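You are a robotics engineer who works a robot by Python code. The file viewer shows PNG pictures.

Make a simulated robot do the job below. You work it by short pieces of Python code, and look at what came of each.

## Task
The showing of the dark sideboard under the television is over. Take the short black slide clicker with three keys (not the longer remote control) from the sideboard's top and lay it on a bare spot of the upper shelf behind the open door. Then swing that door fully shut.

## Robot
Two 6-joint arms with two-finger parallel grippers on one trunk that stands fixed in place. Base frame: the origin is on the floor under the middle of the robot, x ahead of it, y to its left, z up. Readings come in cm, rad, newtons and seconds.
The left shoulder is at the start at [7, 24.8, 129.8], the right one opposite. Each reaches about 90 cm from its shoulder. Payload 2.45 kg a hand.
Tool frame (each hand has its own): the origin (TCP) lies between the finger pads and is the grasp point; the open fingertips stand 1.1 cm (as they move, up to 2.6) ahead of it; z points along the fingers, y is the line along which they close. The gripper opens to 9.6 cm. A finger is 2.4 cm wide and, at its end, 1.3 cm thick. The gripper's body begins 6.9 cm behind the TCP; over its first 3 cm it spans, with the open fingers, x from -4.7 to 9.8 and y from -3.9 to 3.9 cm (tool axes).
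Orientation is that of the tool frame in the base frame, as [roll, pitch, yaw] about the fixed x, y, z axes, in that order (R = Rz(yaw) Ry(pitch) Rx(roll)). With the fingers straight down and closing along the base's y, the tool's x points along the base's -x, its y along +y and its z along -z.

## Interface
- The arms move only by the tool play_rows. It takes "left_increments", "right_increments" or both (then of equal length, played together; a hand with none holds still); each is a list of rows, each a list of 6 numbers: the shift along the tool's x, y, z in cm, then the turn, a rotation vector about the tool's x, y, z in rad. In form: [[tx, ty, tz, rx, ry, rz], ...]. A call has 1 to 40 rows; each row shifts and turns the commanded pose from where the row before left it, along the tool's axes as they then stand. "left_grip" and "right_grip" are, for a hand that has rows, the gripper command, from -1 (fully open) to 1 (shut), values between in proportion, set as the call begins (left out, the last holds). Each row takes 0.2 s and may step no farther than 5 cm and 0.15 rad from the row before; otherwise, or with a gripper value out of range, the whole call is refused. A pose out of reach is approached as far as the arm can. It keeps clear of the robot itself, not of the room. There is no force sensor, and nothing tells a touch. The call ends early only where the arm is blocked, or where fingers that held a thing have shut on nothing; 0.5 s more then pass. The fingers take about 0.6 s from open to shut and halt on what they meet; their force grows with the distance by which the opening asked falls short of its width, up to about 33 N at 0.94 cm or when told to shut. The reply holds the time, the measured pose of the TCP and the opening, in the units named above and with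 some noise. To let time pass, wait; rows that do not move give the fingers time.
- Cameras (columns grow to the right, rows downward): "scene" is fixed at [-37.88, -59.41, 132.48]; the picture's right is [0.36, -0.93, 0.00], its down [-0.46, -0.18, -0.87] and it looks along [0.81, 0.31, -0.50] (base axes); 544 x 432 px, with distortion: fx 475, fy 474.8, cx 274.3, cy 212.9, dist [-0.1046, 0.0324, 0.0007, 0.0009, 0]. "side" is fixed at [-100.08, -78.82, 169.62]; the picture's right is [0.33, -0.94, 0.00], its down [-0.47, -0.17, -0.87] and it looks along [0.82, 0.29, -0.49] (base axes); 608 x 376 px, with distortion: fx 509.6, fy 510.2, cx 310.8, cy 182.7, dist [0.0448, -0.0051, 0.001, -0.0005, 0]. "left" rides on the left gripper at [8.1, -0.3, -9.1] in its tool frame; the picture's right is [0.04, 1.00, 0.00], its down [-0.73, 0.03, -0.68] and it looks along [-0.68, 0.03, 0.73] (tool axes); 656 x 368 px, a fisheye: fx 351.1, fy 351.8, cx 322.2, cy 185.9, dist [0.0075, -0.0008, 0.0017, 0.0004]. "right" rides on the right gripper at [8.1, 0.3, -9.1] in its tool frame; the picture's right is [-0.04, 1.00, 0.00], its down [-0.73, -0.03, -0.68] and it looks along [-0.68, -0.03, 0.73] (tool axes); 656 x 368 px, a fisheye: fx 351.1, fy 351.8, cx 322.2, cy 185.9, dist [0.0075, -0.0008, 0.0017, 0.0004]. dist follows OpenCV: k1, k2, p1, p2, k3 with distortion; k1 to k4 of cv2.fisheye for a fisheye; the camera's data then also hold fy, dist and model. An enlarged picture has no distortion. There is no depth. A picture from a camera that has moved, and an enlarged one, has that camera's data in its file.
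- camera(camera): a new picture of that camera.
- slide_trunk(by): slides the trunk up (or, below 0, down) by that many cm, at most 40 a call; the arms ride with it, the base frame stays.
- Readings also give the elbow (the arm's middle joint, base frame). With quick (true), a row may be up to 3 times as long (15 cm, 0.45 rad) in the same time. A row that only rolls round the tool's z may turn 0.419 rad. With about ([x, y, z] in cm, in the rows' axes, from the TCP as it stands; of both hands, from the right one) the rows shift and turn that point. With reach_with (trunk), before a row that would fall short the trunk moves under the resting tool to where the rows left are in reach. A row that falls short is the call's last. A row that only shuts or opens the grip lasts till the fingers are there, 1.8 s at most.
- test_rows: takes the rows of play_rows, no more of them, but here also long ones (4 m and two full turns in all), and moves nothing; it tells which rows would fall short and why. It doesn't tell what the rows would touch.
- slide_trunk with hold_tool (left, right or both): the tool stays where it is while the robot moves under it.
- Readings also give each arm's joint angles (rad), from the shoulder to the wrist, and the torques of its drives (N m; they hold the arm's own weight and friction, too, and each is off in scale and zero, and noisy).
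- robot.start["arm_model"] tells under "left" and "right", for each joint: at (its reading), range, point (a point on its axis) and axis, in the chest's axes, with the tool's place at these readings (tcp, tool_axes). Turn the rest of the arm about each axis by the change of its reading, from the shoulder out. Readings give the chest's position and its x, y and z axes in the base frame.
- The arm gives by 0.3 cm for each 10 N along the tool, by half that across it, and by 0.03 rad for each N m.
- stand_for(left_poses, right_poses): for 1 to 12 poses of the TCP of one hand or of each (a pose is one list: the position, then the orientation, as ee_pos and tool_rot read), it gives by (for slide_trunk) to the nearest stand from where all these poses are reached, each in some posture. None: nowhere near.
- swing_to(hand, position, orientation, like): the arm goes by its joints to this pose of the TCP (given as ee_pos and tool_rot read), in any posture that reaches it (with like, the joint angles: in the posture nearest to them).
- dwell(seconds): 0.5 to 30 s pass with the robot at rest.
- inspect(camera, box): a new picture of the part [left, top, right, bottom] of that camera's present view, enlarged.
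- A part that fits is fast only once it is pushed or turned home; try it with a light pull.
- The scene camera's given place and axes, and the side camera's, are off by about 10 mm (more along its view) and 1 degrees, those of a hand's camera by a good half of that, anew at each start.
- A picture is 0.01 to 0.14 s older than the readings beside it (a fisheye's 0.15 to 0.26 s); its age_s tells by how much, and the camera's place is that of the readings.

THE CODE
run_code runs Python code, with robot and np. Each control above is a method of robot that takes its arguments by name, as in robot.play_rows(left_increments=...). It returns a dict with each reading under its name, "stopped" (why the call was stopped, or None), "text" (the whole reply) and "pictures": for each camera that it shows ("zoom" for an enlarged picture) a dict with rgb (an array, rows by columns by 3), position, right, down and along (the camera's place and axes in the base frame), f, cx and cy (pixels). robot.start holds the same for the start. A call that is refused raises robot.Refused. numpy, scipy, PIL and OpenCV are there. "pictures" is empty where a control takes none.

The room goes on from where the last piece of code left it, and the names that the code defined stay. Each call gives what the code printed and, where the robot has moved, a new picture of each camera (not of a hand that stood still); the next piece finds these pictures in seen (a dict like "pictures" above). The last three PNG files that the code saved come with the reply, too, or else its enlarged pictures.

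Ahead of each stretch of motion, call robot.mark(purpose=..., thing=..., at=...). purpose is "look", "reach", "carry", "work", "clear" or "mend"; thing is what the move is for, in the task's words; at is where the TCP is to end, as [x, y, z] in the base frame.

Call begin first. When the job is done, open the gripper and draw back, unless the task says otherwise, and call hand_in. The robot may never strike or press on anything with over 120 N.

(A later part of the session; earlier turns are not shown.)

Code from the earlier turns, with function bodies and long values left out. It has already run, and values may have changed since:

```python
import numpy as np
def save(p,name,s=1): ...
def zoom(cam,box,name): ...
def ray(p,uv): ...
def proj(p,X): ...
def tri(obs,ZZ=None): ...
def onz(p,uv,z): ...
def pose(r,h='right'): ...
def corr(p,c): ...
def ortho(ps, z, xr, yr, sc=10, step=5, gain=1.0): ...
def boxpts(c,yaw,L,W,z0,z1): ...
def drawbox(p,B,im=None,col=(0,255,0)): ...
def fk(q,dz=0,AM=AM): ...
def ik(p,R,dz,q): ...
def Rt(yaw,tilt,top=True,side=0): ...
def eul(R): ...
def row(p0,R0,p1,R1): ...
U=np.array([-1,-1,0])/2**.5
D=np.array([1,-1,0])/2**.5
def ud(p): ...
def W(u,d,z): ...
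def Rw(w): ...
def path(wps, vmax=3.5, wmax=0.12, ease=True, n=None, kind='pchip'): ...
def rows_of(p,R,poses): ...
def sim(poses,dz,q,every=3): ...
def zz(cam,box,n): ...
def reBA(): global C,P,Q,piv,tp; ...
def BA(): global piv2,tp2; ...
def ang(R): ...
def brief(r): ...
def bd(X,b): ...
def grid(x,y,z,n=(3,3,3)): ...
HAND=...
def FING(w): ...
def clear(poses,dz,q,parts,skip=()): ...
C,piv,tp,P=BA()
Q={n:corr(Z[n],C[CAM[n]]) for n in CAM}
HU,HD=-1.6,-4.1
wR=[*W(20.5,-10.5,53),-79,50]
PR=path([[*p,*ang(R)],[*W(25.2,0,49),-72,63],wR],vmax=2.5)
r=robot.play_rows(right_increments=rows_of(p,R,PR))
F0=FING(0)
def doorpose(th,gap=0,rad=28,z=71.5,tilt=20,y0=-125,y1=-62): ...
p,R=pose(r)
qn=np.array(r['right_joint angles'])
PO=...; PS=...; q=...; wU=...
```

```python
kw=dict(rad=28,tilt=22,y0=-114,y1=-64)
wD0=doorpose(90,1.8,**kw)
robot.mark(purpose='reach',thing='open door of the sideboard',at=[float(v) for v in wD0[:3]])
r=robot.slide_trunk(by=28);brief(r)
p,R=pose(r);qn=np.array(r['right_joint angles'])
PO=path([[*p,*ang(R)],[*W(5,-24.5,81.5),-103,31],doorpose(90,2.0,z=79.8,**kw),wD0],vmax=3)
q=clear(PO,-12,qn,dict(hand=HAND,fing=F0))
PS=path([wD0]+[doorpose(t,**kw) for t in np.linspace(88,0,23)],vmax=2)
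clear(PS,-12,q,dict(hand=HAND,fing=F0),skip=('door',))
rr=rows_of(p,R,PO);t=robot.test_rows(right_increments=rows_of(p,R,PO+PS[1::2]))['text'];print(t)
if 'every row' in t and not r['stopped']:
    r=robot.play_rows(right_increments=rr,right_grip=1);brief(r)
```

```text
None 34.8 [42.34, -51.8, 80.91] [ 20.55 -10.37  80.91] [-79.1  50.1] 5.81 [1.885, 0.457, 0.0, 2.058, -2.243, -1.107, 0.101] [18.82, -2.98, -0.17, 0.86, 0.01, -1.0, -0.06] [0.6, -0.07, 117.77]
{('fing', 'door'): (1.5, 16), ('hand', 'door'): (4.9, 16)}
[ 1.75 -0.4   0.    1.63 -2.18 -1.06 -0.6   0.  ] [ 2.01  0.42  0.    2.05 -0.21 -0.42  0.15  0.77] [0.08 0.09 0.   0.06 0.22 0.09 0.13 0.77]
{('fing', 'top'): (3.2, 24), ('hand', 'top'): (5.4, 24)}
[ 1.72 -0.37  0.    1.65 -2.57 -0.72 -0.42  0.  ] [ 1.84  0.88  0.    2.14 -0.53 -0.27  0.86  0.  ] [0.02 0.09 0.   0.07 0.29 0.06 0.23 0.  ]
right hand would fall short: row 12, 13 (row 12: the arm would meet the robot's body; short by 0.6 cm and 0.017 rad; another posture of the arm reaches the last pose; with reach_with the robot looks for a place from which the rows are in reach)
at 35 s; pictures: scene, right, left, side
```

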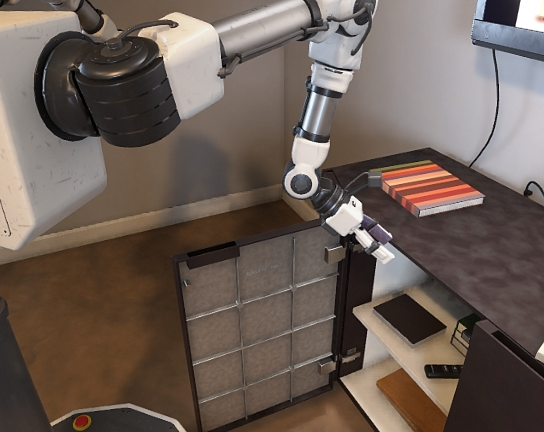

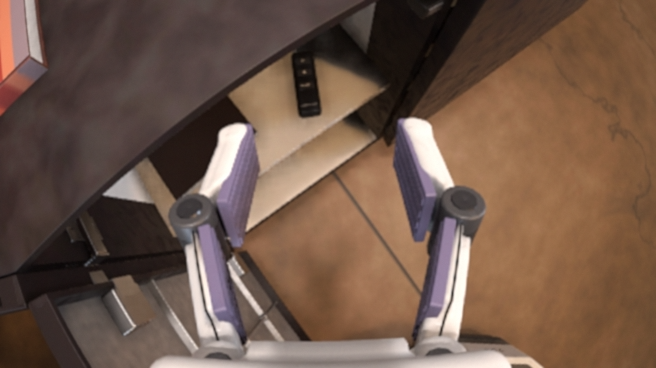

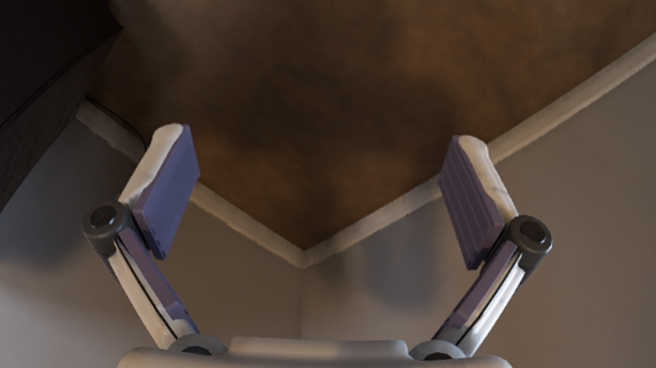

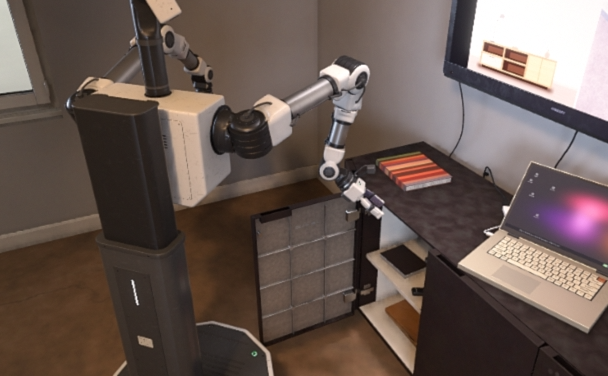

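```python
zz('right',[240,0,460,150],'r16')
kw=dict(rad=25,tilt=20,y0=-128,y1=-64)
wD0=doorpose(90,1.7,**kw)
PO=path([[*p,*ang(R)],[*W(5,-22.5,81.5),-112,29],doorpose(90,1.9,z=79.8,**kw),wD0],vmax=3)
q=clear(PO,-12,qn,dict(hand=HAND,fing=F0))
PS=path([wD0]+[doorpose(t,**kw) for t in np.linspace(88,0,23)],vmax=2)
clear(PS,-12,q,dict(hand=HAND,fing=F0),skip=('door',))
rr=rows_of(p,R,PO);t=robot.test_rows(right_increments=rows_of(p,R,PO+PS[1::2]))['text'];print(t)
if 'every row' in t:
    robot.mark(purpose='reach',thing='open door of the sideboard',at=[float(v) for v in wD0[:3]])
    r=robot.play_rows(right_increments=rr,right_grip=1);brief(r);print(ud(wD0[:3]))
```

```text
{('fing', 'door'): (1.4, 15), ('hand', 'door'): (5.0, 15)}
[ 1.74 -0.29  0.    1.56 -2.17 -1.05 -0.47  0.  ] [ 1.99  0.41  0.    2.04 -0.21 -0.48  0.11  0.  ] [0.08 0.09 0.   0.05 0.21 0.11 0.09 0.  ]
{('hand', 'top'): (5.2, 22), ('fing', 'top'): (3.1, 22)}
[ 1.75 -0.25  0.    1.59 -2.44 -0.6  -0.43  0.  ] [ 1.83  0.79  0.    2.04 -0.39 -0.28  0.67  0.  ] [0.01 0.08 0.   0.07 0.28 0.06 0.19 0.  ]
every row is in reach
None 38.9 [47.6, -19.97, 71.68] [ -5.68 -29.15  71.68] [-128.1   19.9] 0.0 [1.758, -0.26, 0.0, 1.588, -0.372, -0.463, -0.3] [21.98, 0.79, -0.19, -1.43, -0.18, -0.42, 0.03] [0.59, -0.05, 117.65]
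[ -5.61 -29.1   71.5 ]
at 39 s; pictures: scene, right, side, r16.png
```

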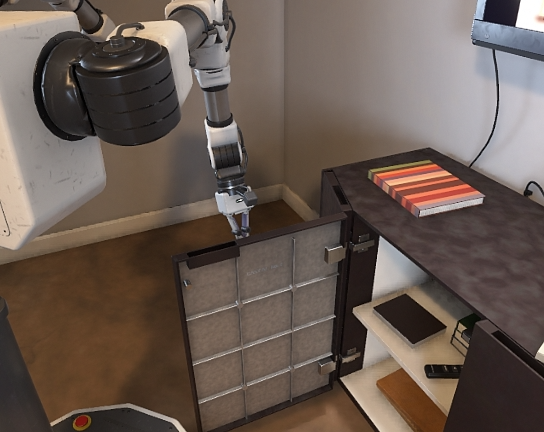

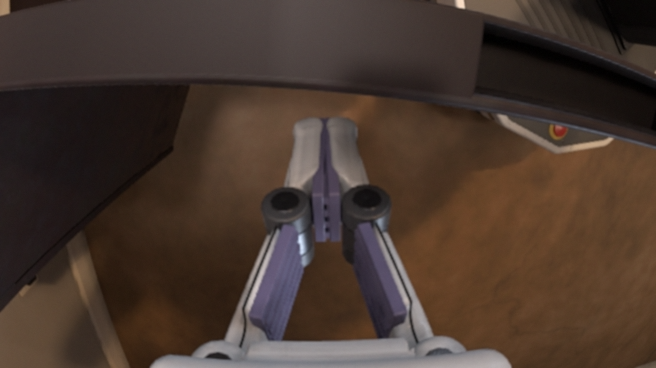

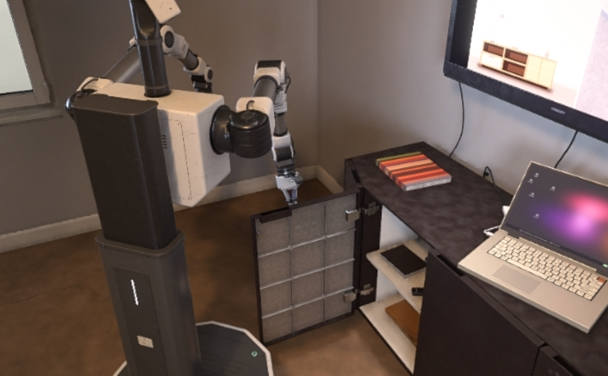

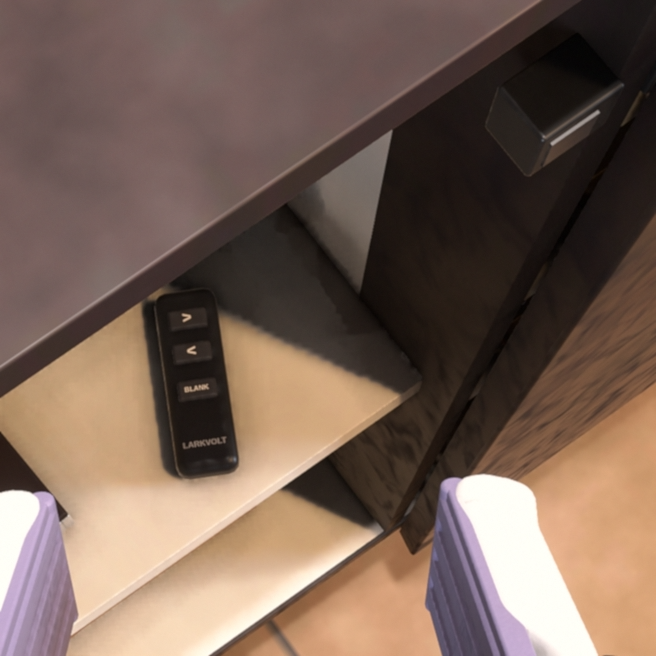

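```python
qq=corr(seen['right'],C['right'])
for uv in [(190,84),(330,89),(470,106)]: print(ud(onz(qq,uv,74.8)))
p,R=pose(r)
PS=path([[*p,*ang(R)]]+[doorpose(t,**kw) for t in np.linspace(88,2.5,23)],vmax=1.5)
rr=rows_of(p,R,PS);print(len(rr));t=robot.test_rows(right_increments=rr)['text'];print(t)
if 'every row' in t:
    robot.mark(purpose='work',thing='open door of the sideboard',at=[float(v) for v in doorpose(0,**kw)[:3]])
    r=robot.play_rows(right_increments=rr);brief(r);print(ud(PS[-1][0]))
    zz('scene',[400,255,520,360],'s17');zz('side',[385,215,465,280],'d17')
```

```text
[ -1.9  -25.24  74.8 ]
[ -1.83 -28.81  74.8 ]
[ -1.8  -32.47  74.8 ]
29
every row is in reach
None 45.7 [42.42, -55.69, 71.44] [23.24 -7.56 71.44] [-65.5  19.9] 0.0 [1.841, 0.798, 0.0, 1.78, -2.424, -0.466, -0.382] [15.85, -5.14, -0.19, -0.57, -0.22, -0.46, 0.04] [0.52, -0.25, 117.67]
[23.27 -7.66 71.5 ]
at 46 s; pictures: scene, right, side, s17.png, d17.png
```

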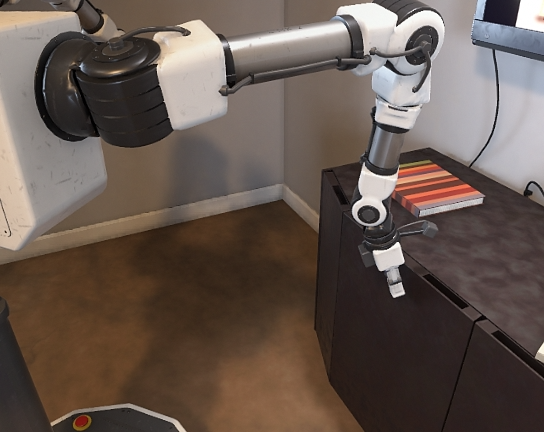

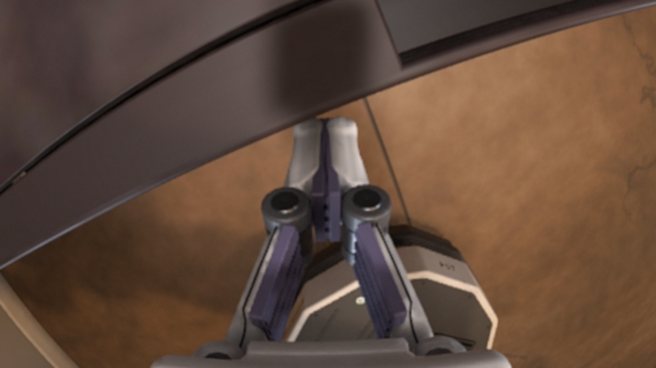

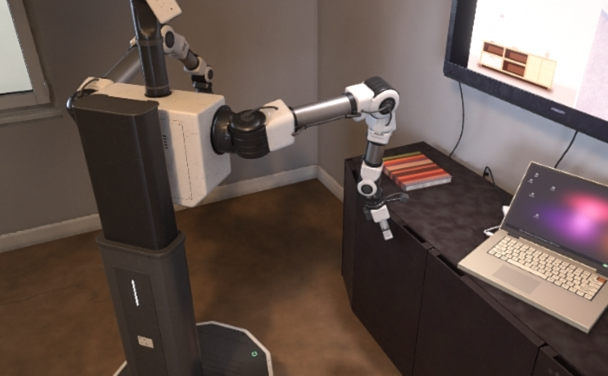

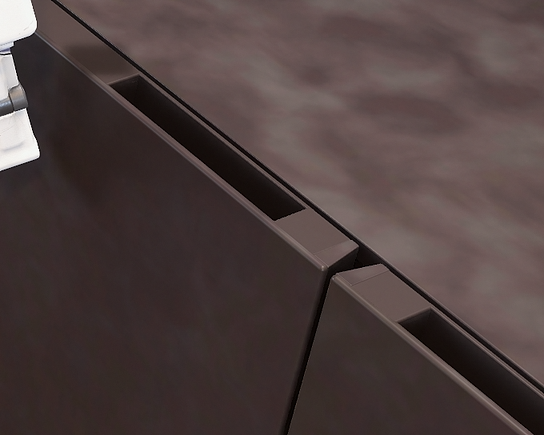

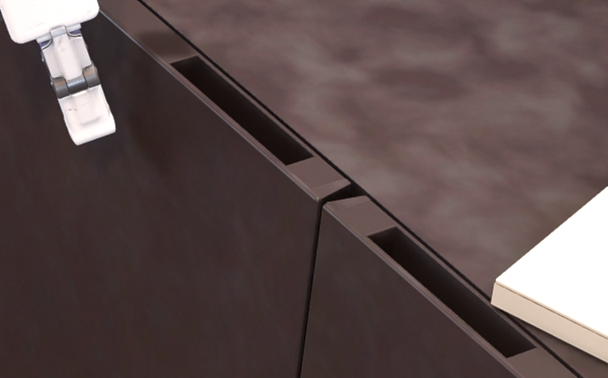

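```python
for n,uvs in dict(s17=[(110,85),(275,220),(323,270),(333,276),(397,322),(304,208),(432,308)],d17=[(171,64),(286,165),(320,200),(324,205),(367,236),(506,357)]).items():
    for uv in uvs: print(n,uv,ud(onz(Q[n],uv,74.8)))
qq=corr(seen['right'],C['right'])
for uv in [(100,214),(330,108),(500,47)]: print(ud(onz(qq,uv,74.8)))
zz('scene',[450,295,510,345],'s18');zz('right',[120,0,420,130],'r18')
p,R=pose(r);print(ud(p+F0@R.T)[:,1].max())
```

```text
s17 (110, 85) [26.59 -3.88 74.8 ]
s17 (275, 220) [37.55 -3.86 74.8 ]
s17 (323, 270) [40.87 -4.37 74.8 ]
s17 (333, 276) [41.33 -4.26 74.8 ]
s17 (397, 322) [44.53 -3.95 74.8 ]
s17 (304, 208) [37.51 -2.09 74.8 ]
s17 (432, 308) [44.56 -1.98 74.8 ]
d17 (171, 64) [26.62 -3.84 74.8 ]
d17 (286, 165) [37.51 -3.88 74.8 ]
d17 (320, 200) [40.89 -4.18 74.8 ]
d17 (324, 205) [41.35 -4.26 74.8 ]
d17 (367, 236) [44.53 -3.9  74.8 ]
d17 (506, 357) [55.47 -3.9  74.8 ]
[16.58 -4.39 74.8 ]
[24.52 -4.33 74.8 ]
[29.2  -4.33 74.8 ]
-5.217771188012802
at 46 s; pictures: s18.png, r18.png
```

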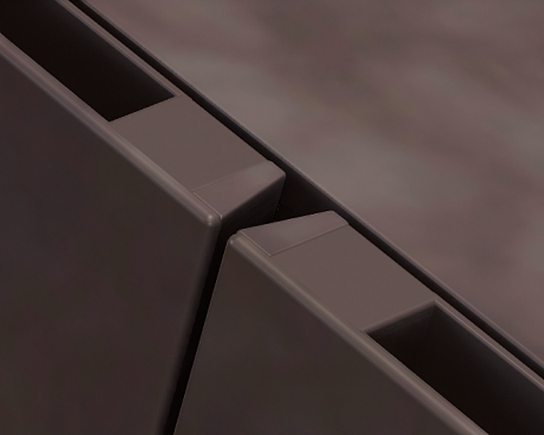

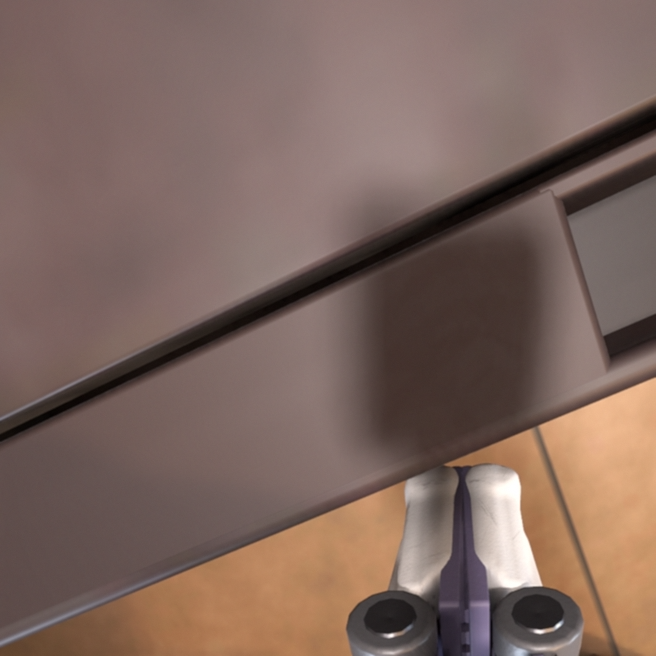

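```python
p,R=pose(r);y,t_=ang(R)
w1=[*W(22.7,-11.5,74.5),y,t_];w2=[*W(21,-21,86),y-5,15]
robot.mark(purpose='clear',thing='door of the sideboard',at=[float(v) for v in w2[:3]])
P1=path([[*p,y,t_],w1],vmax=2,ease=False);P2=path([w1,w2],vmax=3)
rr=rows_of(p,R,P1+P2);t=robot.test_rows(right_increments=rr)['text'];print(t)
if 'every row' in t:
    r=robot.play_rows(right_increments=rr[:len(P1)])
    r=robot.play_rows(right_increments=rr[len(P1):],right_grip=-1);brief(r)
zz('scene',[450,295,510,345],'s19');zz('side',[330,130,608,376],'d19')
```

```text
every row is in reach
None 48.8 [34.44, -44.4, 86.09] [ 20.9  -21.18  86.09] [-70.5  15. ] 9.59 [2.402, 1.035, 0.0, 2.4, -2.145, -0.958, -0.571] [10.62, -11.68, -0.28, 0.97, -0.14, -0.19, 0.05] [0.45, -0.07, 117.65]
at 49 s; pictures: scene, right, side, s19.png, d19.png
```

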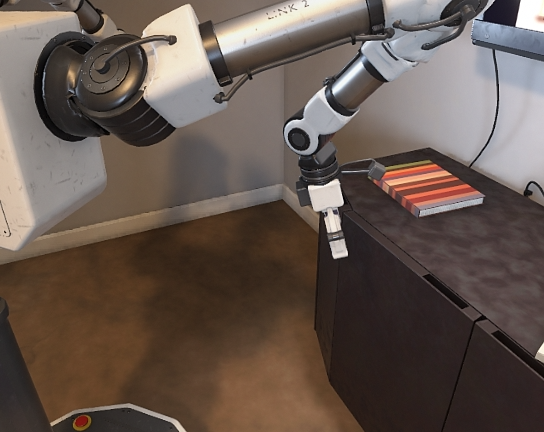

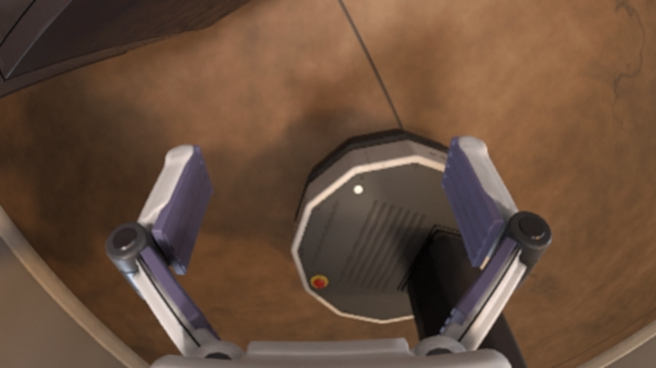

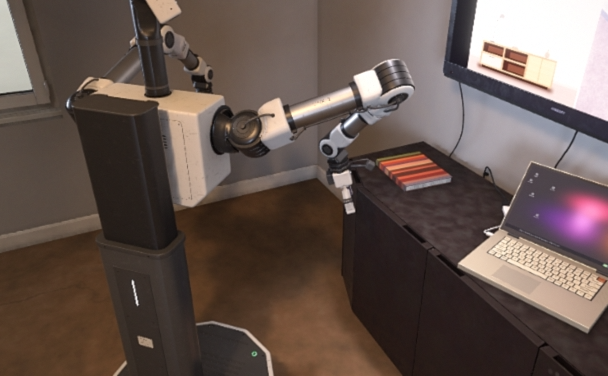

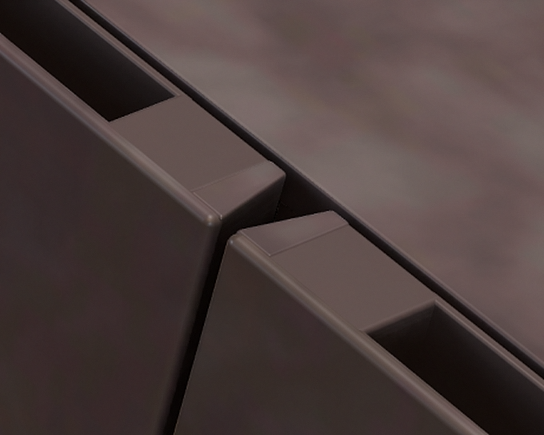

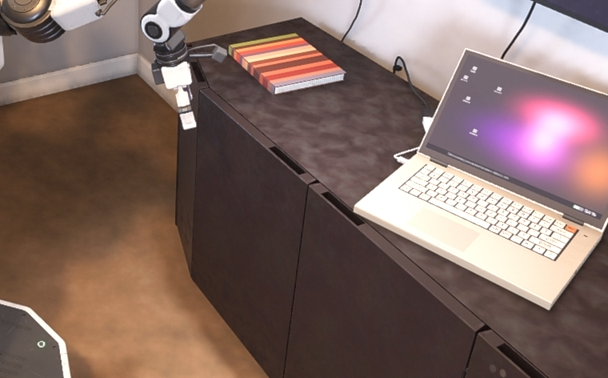

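Request:
hand_in()

```text
Handed in.
```

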